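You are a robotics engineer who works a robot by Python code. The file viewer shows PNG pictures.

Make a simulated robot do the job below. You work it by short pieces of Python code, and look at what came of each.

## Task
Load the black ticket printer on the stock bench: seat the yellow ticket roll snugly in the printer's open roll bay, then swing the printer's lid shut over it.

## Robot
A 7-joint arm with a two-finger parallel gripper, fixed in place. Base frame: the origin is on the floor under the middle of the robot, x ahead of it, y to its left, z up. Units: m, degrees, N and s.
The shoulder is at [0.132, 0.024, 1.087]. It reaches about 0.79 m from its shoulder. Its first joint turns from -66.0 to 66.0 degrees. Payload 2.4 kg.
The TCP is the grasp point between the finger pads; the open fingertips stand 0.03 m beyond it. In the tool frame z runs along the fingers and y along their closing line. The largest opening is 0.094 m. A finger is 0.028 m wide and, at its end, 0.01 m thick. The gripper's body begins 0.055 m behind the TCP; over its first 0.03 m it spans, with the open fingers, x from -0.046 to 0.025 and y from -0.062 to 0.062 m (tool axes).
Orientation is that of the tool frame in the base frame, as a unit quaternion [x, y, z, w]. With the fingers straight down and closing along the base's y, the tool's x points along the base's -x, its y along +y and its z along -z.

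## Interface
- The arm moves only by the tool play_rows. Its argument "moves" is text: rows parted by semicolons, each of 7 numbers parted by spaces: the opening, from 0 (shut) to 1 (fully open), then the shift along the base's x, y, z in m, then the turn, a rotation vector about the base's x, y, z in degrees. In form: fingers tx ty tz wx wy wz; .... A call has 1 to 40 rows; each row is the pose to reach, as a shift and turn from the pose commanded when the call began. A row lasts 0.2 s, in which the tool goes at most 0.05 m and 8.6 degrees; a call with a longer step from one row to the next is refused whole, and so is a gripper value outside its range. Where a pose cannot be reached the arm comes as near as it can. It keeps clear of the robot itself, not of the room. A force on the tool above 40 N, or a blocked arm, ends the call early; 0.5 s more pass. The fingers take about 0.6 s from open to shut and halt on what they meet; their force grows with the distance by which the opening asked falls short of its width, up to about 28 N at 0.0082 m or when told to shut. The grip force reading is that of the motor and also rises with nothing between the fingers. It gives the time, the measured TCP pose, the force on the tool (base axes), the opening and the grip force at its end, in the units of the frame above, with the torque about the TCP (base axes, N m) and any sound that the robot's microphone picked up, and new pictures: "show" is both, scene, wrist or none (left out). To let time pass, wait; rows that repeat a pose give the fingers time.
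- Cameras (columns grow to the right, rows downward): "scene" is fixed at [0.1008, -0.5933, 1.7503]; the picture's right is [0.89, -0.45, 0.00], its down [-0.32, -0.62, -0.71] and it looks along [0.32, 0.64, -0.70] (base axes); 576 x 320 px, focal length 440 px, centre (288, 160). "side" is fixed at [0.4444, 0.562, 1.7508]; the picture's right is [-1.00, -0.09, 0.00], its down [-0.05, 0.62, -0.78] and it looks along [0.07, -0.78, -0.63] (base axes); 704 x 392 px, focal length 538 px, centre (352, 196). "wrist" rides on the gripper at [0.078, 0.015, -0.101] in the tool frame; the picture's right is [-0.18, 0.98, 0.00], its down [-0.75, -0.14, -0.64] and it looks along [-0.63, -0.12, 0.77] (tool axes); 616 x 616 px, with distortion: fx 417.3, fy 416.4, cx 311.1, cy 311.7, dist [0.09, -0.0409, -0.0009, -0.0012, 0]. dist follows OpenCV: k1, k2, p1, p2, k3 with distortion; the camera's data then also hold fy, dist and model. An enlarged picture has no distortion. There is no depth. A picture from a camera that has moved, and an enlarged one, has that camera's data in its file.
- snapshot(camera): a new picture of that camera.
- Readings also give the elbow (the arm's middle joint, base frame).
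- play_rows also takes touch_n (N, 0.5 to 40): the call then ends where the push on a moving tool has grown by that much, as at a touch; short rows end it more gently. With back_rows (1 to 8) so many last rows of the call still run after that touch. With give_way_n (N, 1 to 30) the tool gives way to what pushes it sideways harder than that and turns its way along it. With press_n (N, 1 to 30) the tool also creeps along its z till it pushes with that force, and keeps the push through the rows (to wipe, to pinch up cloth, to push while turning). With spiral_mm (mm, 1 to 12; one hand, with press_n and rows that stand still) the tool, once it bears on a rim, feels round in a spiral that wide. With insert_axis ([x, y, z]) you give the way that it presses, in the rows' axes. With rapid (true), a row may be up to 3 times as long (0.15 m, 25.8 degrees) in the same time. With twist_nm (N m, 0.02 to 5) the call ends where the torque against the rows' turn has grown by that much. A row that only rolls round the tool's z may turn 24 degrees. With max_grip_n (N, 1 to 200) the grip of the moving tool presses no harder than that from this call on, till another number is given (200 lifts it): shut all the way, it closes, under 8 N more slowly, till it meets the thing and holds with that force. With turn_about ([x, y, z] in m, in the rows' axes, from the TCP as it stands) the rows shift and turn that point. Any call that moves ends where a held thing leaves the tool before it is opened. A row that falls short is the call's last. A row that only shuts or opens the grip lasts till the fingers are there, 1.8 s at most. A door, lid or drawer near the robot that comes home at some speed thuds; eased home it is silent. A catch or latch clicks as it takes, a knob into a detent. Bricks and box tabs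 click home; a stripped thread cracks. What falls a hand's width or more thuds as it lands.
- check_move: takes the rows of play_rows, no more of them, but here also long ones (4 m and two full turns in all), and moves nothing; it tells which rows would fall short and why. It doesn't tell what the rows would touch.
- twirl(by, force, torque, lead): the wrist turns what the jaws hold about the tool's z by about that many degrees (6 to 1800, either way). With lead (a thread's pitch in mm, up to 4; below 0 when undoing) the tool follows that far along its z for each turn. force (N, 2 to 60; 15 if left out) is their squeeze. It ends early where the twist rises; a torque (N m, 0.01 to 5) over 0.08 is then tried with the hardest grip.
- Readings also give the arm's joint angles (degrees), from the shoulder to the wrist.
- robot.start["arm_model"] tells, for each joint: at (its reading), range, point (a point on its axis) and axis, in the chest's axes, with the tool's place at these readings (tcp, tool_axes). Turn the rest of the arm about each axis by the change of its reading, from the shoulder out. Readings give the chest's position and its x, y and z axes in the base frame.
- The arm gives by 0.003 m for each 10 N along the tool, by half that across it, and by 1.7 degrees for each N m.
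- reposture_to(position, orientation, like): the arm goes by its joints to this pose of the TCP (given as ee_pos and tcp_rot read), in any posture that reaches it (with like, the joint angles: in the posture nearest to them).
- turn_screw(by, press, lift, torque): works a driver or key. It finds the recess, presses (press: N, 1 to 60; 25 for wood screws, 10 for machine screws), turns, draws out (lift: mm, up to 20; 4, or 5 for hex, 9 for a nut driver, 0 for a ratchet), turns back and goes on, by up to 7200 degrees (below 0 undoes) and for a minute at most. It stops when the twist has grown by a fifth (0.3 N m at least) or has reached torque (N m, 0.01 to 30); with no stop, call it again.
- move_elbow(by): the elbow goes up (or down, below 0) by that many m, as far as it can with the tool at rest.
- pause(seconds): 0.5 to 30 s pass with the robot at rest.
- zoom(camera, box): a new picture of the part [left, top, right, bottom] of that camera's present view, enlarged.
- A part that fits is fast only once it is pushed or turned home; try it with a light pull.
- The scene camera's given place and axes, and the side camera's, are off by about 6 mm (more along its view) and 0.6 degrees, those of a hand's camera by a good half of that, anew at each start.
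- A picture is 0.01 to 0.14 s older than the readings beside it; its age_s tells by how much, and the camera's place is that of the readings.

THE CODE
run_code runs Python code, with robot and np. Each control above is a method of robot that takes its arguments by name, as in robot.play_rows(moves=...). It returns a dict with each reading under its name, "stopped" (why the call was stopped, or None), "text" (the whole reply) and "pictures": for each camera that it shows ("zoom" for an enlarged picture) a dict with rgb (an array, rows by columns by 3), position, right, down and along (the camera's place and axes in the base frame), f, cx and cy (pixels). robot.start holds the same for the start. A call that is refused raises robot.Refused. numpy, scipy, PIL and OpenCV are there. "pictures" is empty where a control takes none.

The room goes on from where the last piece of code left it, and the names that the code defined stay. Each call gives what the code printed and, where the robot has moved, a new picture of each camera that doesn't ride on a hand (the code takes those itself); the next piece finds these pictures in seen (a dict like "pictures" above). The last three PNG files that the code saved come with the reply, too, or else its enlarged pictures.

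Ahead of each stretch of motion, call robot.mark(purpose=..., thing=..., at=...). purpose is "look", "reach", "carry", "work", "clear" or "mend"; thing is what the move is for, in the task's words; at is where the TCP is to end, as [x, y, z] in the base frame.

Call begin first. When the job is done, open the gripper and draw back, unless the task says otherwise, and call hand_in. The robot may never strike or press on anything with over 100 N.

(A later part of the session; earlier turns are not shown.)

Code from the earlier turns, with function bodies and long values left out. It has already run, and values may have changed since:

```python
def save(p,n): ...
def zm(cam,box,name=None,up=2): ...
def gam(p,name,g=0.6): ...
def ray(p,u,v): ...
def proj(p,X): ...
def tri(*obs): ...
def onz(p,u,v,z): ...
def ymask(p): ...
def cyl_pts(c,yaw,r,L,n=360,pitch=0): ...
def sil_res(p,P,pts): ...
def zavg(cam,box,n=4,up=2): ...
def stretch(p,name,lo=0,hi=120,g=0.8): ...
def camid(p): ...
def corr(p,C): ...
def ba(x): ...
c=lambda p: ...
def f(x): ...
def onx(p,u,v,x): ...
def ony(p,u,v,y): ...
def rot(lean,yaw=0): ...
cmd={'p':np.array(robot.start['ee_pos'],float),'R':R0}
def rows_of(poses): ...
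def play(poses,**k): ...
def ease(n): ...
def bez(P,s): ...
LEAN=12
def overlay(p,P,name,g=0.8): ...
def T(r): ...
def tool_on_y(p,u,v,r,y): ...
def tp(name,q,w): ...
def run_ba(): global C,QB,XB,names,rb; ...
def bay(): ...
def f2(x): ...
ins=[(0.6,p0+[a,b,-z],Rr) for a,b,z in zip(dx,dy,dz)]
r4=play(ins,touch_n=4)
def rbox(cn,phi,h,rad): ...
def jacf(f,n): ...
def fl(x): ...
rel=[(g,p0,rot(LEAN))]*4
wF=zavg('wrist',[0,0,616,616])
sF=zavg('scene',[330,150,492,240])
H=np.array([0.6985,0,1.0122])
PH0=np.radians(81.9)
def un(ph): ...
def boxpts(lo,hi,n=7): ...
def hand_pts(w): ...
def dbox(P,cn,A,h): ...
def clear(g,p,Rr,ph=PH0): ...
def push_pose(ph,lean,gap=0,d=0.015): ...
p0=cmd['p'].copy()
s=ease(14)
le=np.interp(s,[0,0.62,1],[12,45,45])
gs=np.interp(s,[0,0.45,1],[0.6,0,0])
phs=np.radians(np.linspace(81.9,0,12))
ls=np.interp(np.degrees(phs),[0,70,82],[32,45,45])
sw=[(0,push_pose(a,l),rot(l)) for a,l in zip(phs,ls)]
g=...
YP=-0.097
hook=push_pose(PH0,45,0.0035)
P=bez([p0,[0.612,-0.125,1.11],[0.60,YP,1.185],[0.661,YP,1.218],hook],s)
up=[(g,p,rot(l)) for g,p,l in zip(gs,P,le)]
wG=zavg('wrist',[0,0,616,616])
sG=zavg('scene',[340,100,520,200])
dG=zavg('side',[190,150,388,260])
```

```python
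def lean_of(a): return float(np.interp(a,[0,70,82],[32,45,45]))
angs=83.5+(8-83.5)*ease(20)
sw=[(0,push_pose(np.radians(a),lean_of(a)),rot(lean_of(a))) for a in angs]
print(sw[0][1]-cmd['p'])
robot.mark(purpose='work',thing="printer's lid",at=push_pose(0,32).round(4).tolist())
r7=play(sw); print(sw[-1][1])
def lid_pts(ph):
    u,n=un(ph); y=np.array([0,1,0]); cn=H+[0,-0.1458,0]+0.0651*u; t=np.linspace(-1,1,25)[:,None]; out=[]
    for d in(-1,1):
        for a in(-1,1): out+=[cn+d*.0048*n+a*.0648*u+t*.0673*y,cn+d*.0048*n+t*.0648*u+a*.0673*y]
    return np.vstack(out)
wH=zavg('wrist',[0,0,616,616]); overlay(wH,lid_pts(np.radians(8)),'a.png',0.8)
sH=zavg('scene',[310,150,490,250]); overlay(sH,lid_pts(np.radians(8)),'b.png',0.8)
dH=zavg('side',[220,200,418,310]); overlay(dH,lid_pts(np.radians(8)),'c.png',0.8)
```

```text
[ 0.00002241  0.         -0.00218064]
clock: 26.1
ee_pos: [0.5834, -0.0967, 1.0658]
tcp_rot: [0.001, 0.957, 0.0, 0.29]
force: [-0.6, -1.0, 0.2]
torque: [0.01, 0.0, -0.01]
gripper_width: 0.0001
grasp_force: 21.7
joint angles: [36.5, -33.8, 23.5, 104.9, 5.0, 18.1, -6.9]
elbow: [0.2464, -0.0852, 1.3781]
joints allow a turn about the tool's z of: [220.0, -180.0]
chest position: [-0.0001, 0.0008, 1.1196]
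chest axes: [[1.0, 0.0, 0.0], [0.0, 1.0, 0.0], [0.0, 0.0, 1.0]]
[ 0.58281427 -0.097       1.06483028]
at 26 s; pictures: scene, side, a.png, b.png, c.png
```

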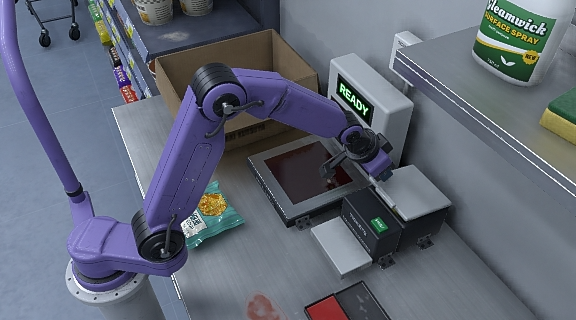

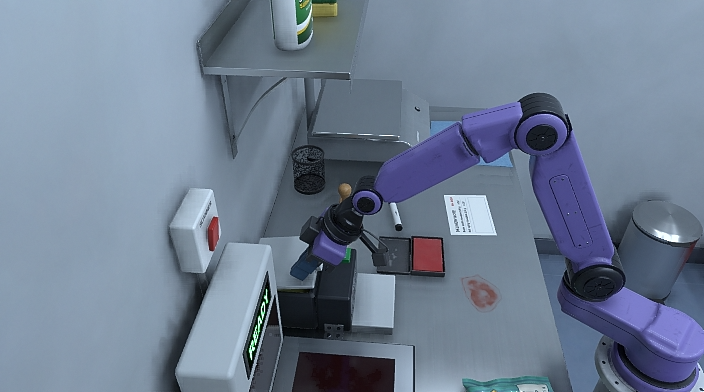

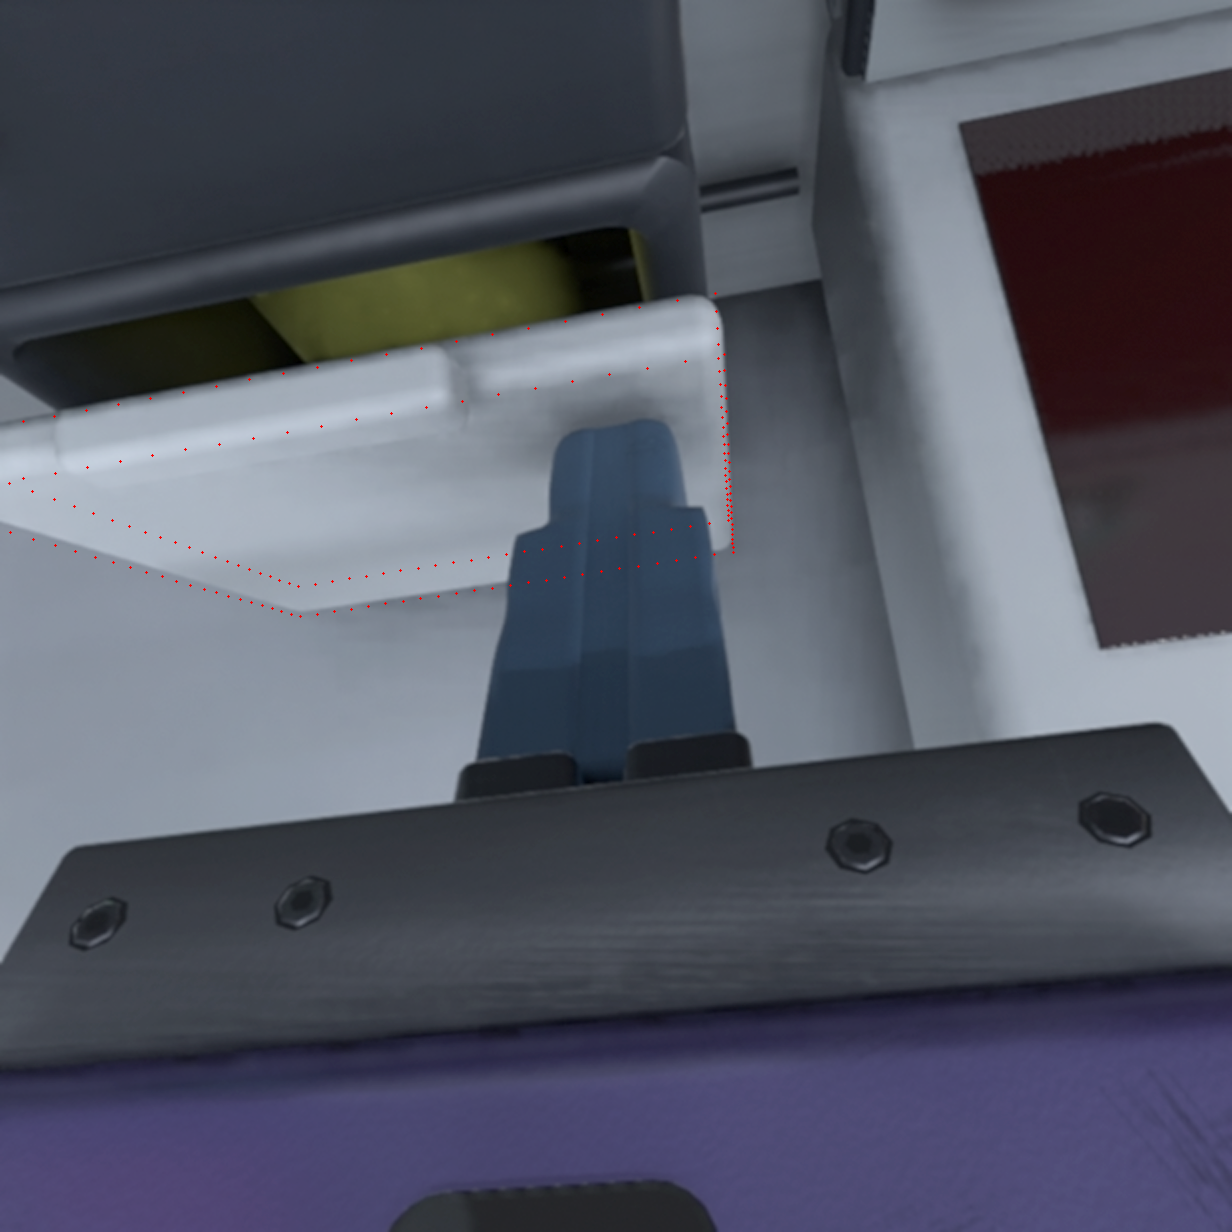

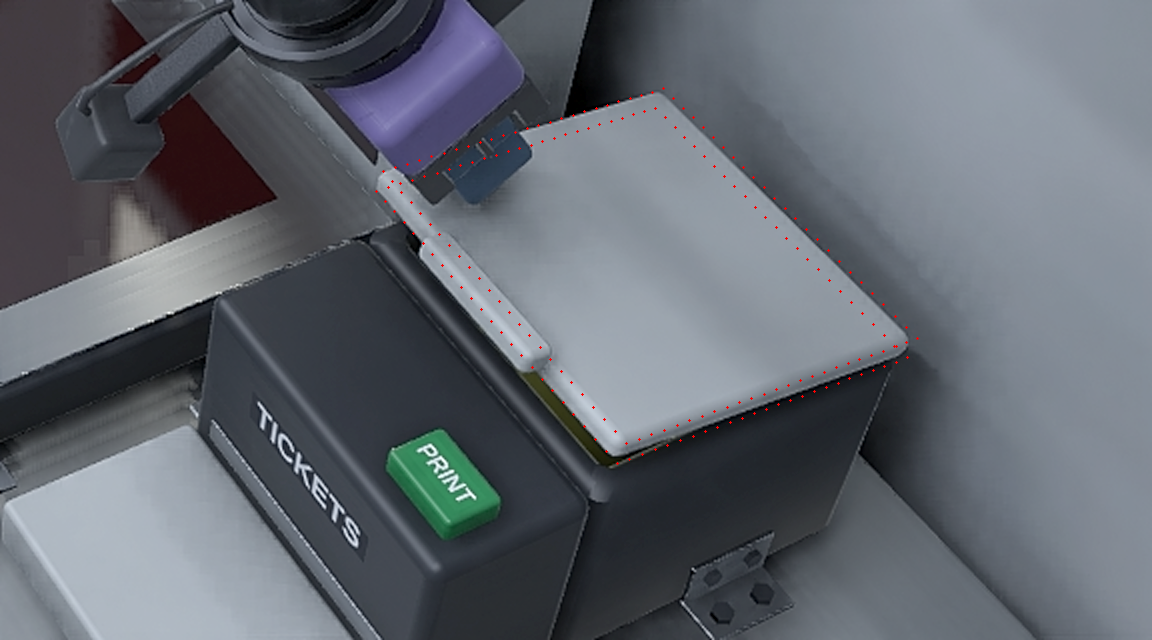

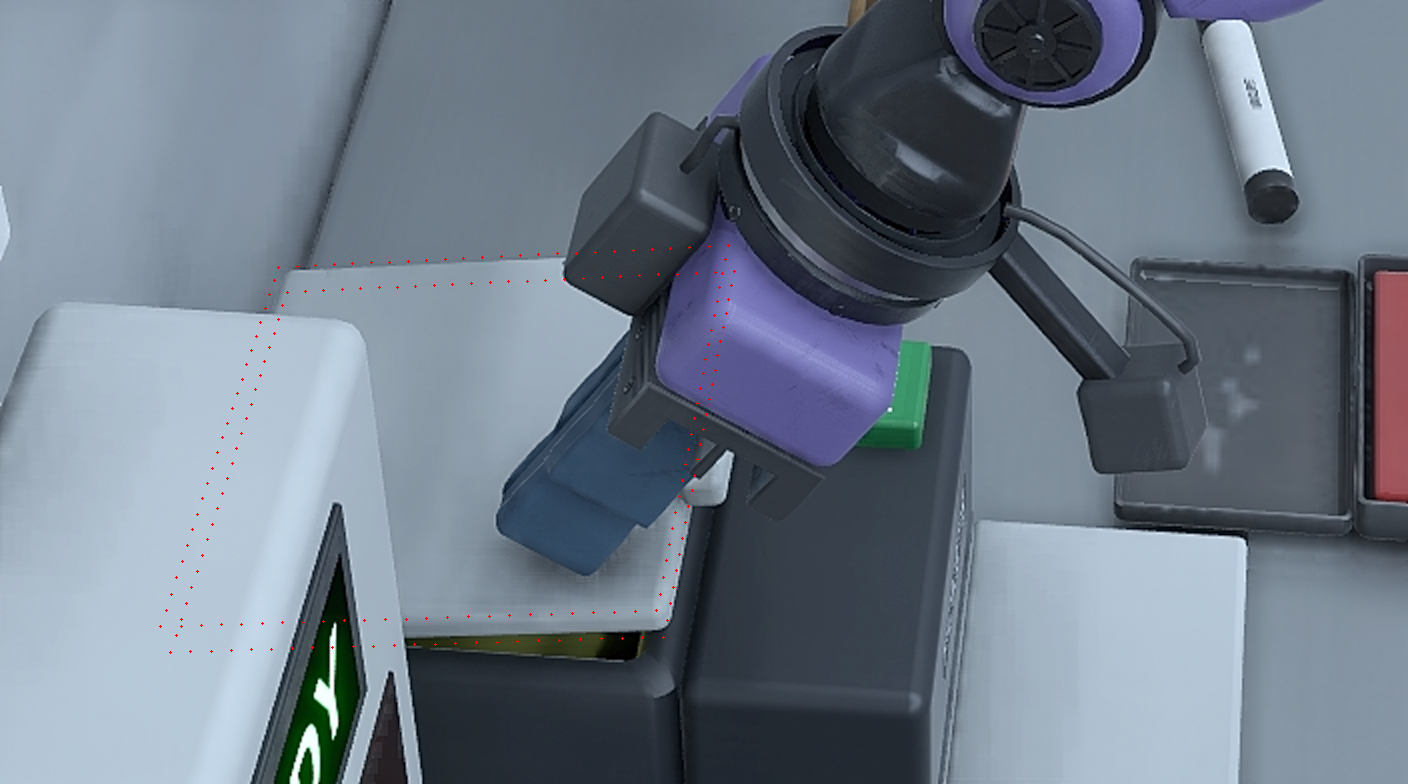

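```python
p0=cmd['p'].copy(); Rr=cmd['R']
dz=np.r_[0.003,0.006,0.009,0.012,np.arange(0.014,0.0275,0.0015)]
robot.mark(purpose='work',thing="printer's lid",at=(p0+[-0.0015,0,-0.018]).round(4).tolist())
r8=play([(0,p0+[-0.0015*min(z/0.014,1),0,-z],Rr) for z in dz],touch_n=6)
wI=zavg('wrist',[0,0,616,616]); overlay(wI,lid_pts(0),'a.png',0.8)
sI=zavg('scene',[330,160,474,240]); overlay(sI,lid_pts(0),'b.png',0.7)
dI=zavg('side',[235,230,397,320]); overlay(dI,lid_pts(0),'c.png',0.7)
```

```text
clock: 28.3
ee_pos: [0.5811, -0.0964, 1.0491]
tcp_rot: [0.001, 0.958, 0.001, 0.287]
force: [-0.4, 0.1, 0.2]
torque: [-0.02, 0.01, 0.04]
gripper_width: 0.0001
grasp_force: 22.0
joint angles: [37.0, -34.3, 24.9, 106.5, 5.7, 15.1, -7.6]
elbow: [0.2539, -0.0883, 1.3695]
joints allow a turn about the tool's z of: [220.0, -180.0]
chest position: [-0.0001, 0.0008, 1.1196]
chest axes: [[1.0, 0.0, 0.0], [0.0, 1.0, 0.0], [0.0, 0.0, 1.0]]
heard: thud
stopped in row 8: the force on the tool changed by as much as was asked; the commanded pose now lies on the row's line, as far along as the tool got
at 28 s; pictures: scene, side, a.png, b.png, c.png
```

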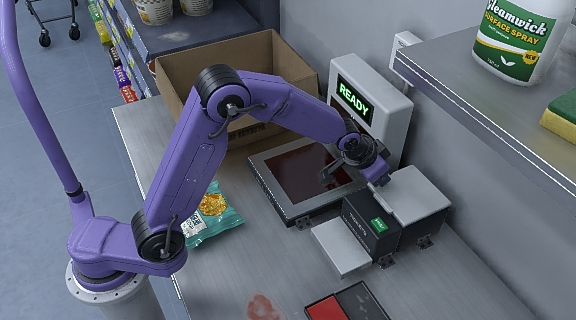

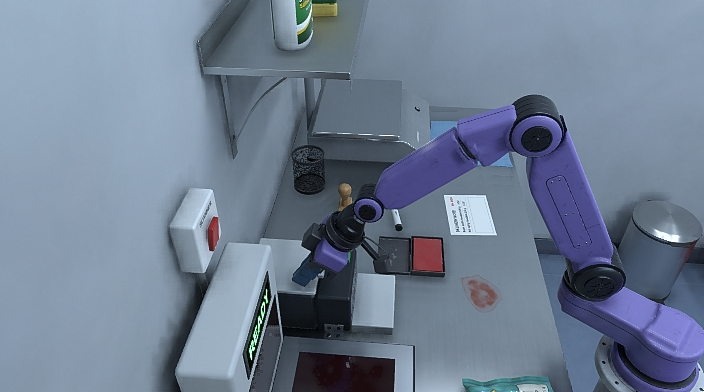

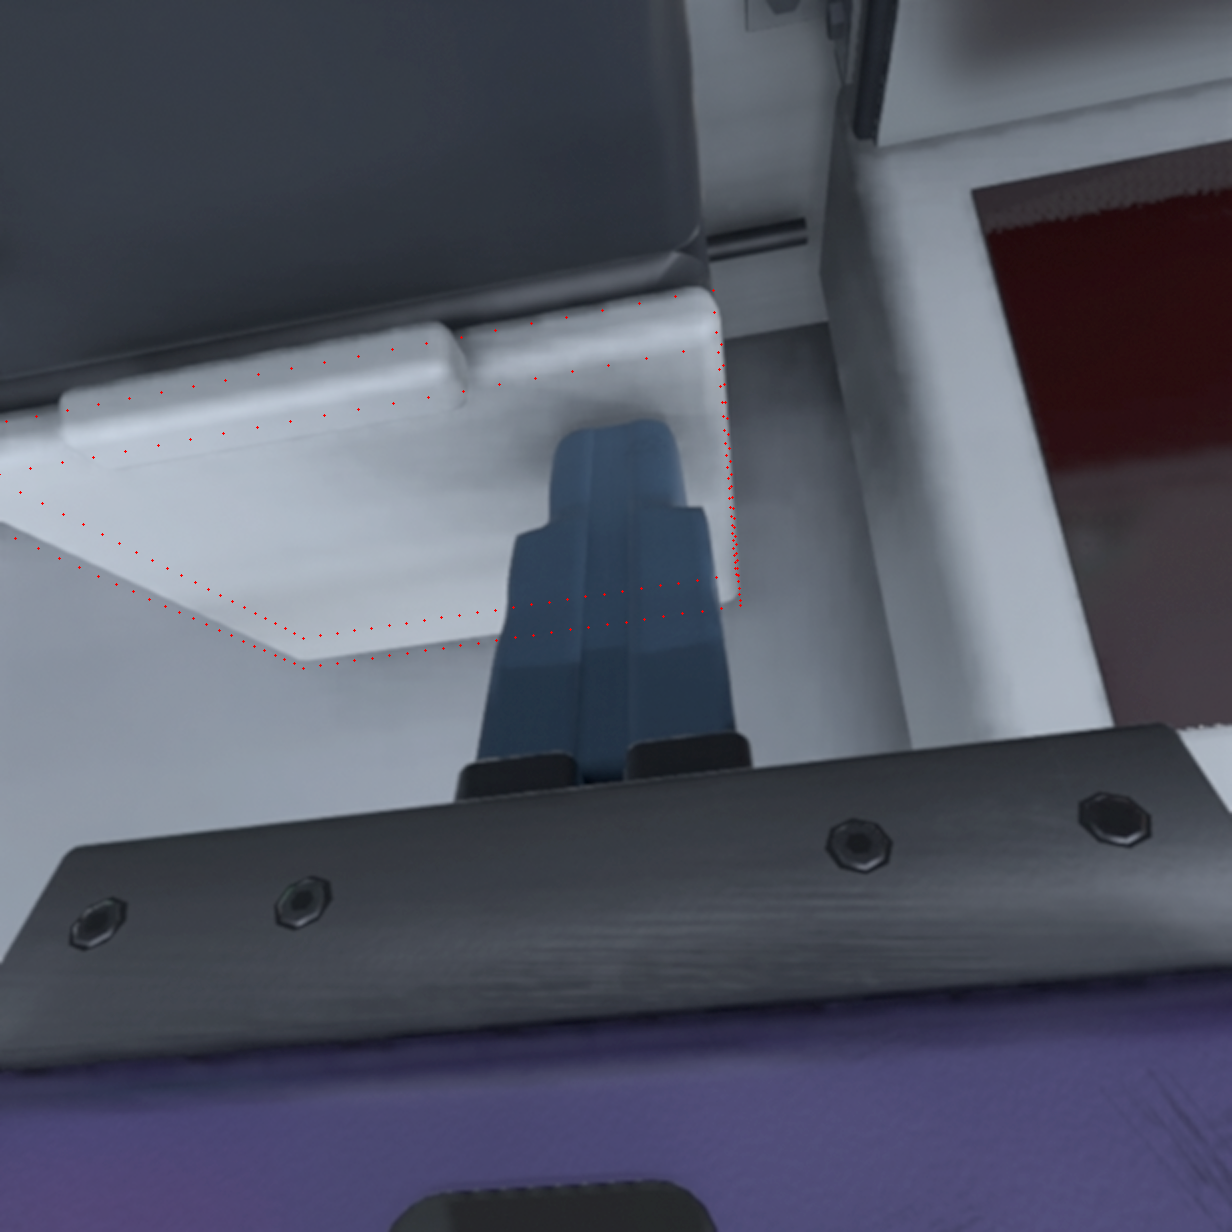

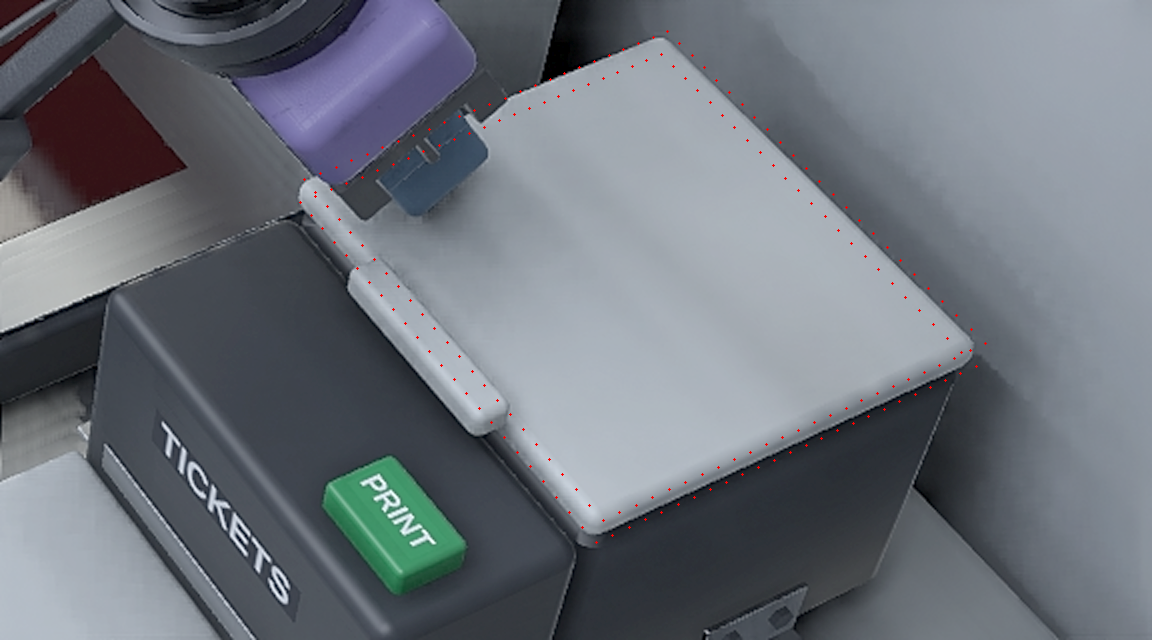

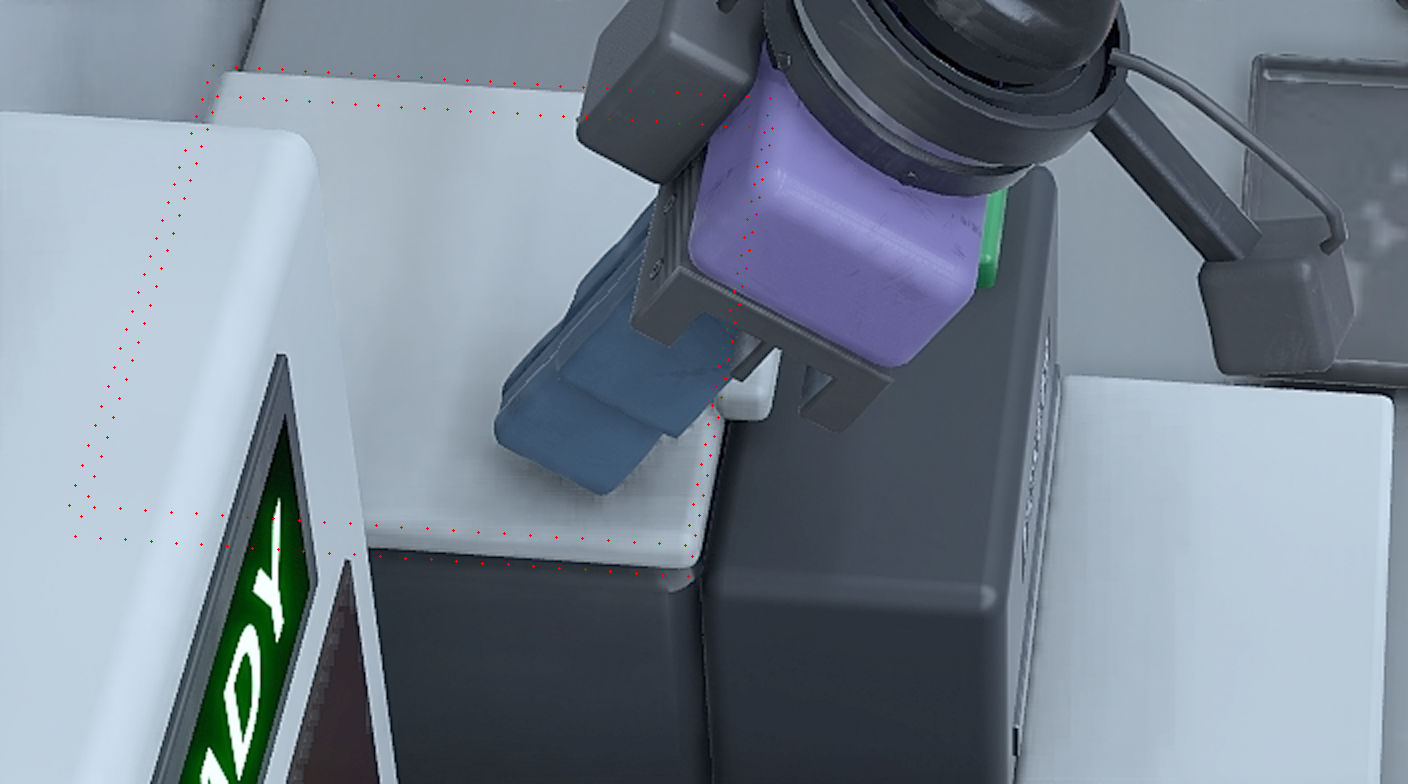

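```python
p0=cmd['p'].copy(); end=np.array([0.49,-0.10,1.17]); Rr=cmd['R']
s=ease(9); P=bez([p0,p0+[-0.015,0,0.06],end],s)
robot.mark(purpose='clear',thing="printer's lid",at=end.tolist())
r9=play([(float(np.interp(si,[0.15,0.8],[0,1])),p,Rr) for si,p in zip(s,P)])
wJ=zavg('wrist',[0,0,616,616]); overlay(wJ,lid_pts(0),'a.png',0.8)
sJ=zavg('scene',[330,160,474,240]); overlay(sJ,lid_pts(0),'b.png',0.7)
dJ=zavg('side',[235,230,397,320]); overlay(dJ,lid_pts(0),'c.png',0.7)
```

```text
clock: 30.5
ee_pos: [0.491, -0.0996, 1.1705]
tcp_rot: [0.001, 0.957, 0.003, 0.288]
force: [0.2, 0.3, 0.3]
torque: [-0.01, -0.03, 0.02]
gripper_width: 0.0941
grasp_force: 0.0
joint angles: [38.3, -34.8, -1.5, 113.5, 3.8, 34.6, -5.8]
elbow: [0.1246, -0.0807, 1.4113]
joints allow a turn about the tool's z of: [210.0, -180.0]
chest position: [-0.0001, 0.0008, 1.1196]
chest axes: [[1.0, 0.0, 0.0], [0.0, 1.0, 0.0], [0.0, 0.0, 1.0]]
at 30 s; pictures: scene, side, a.png, b.png, c.png
```

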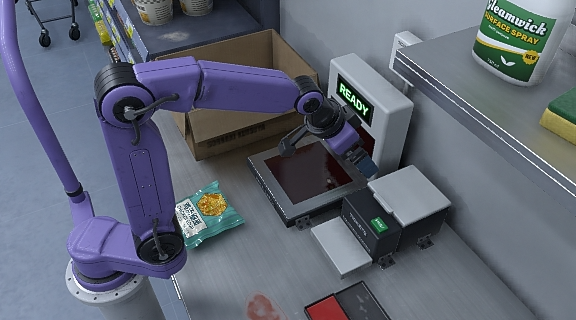

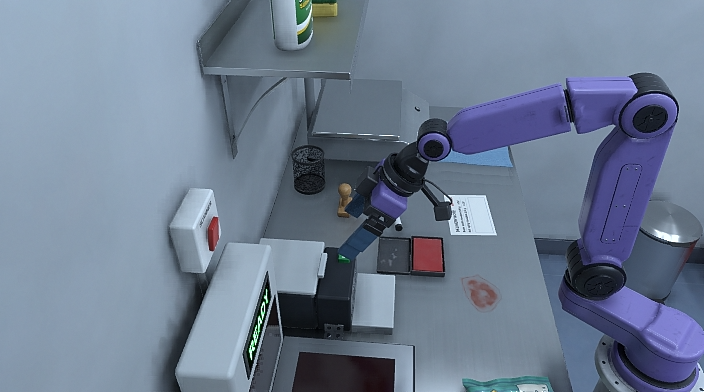

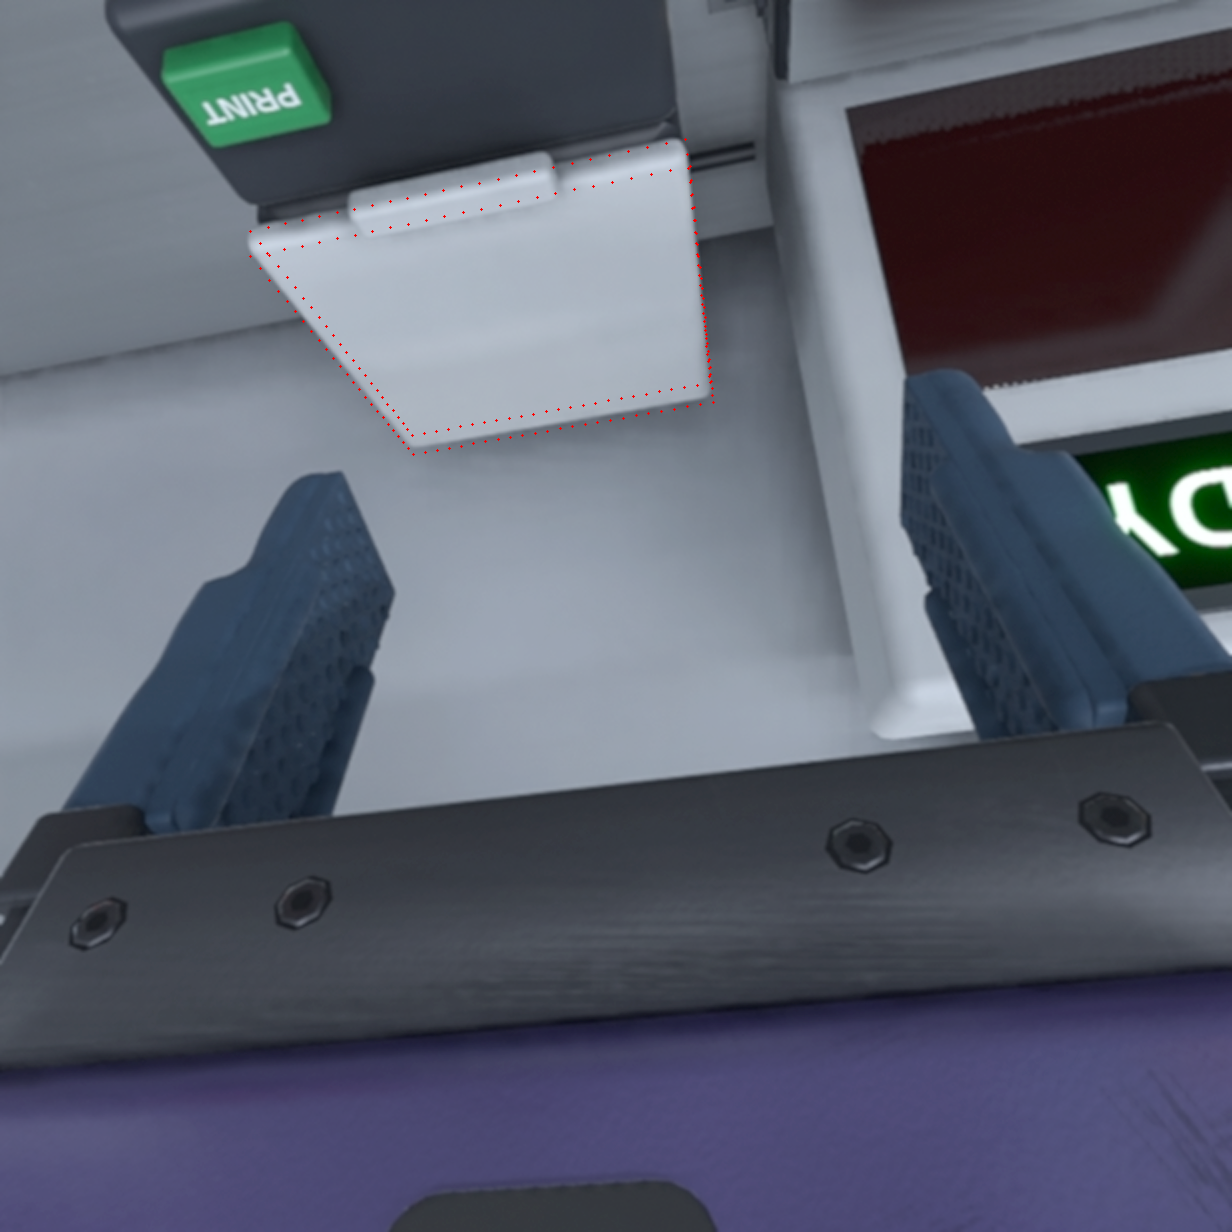

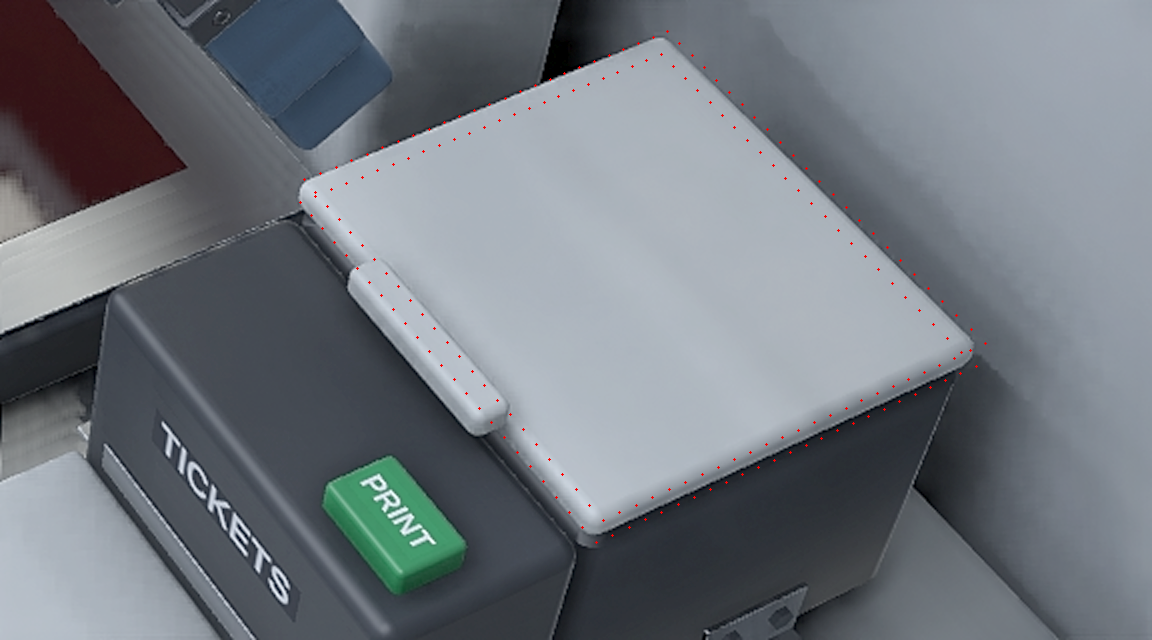

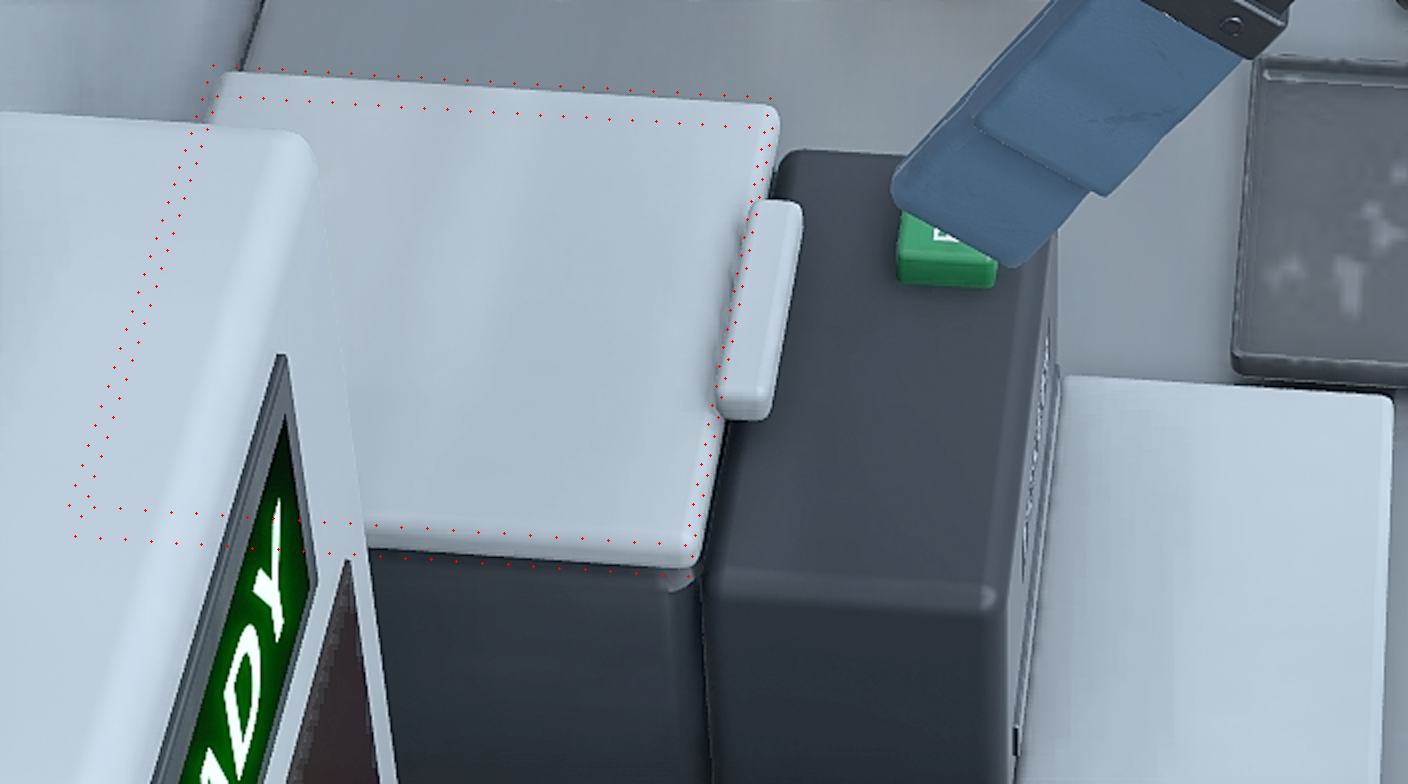

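Request:
hand_in()

```text
Handed in.
```

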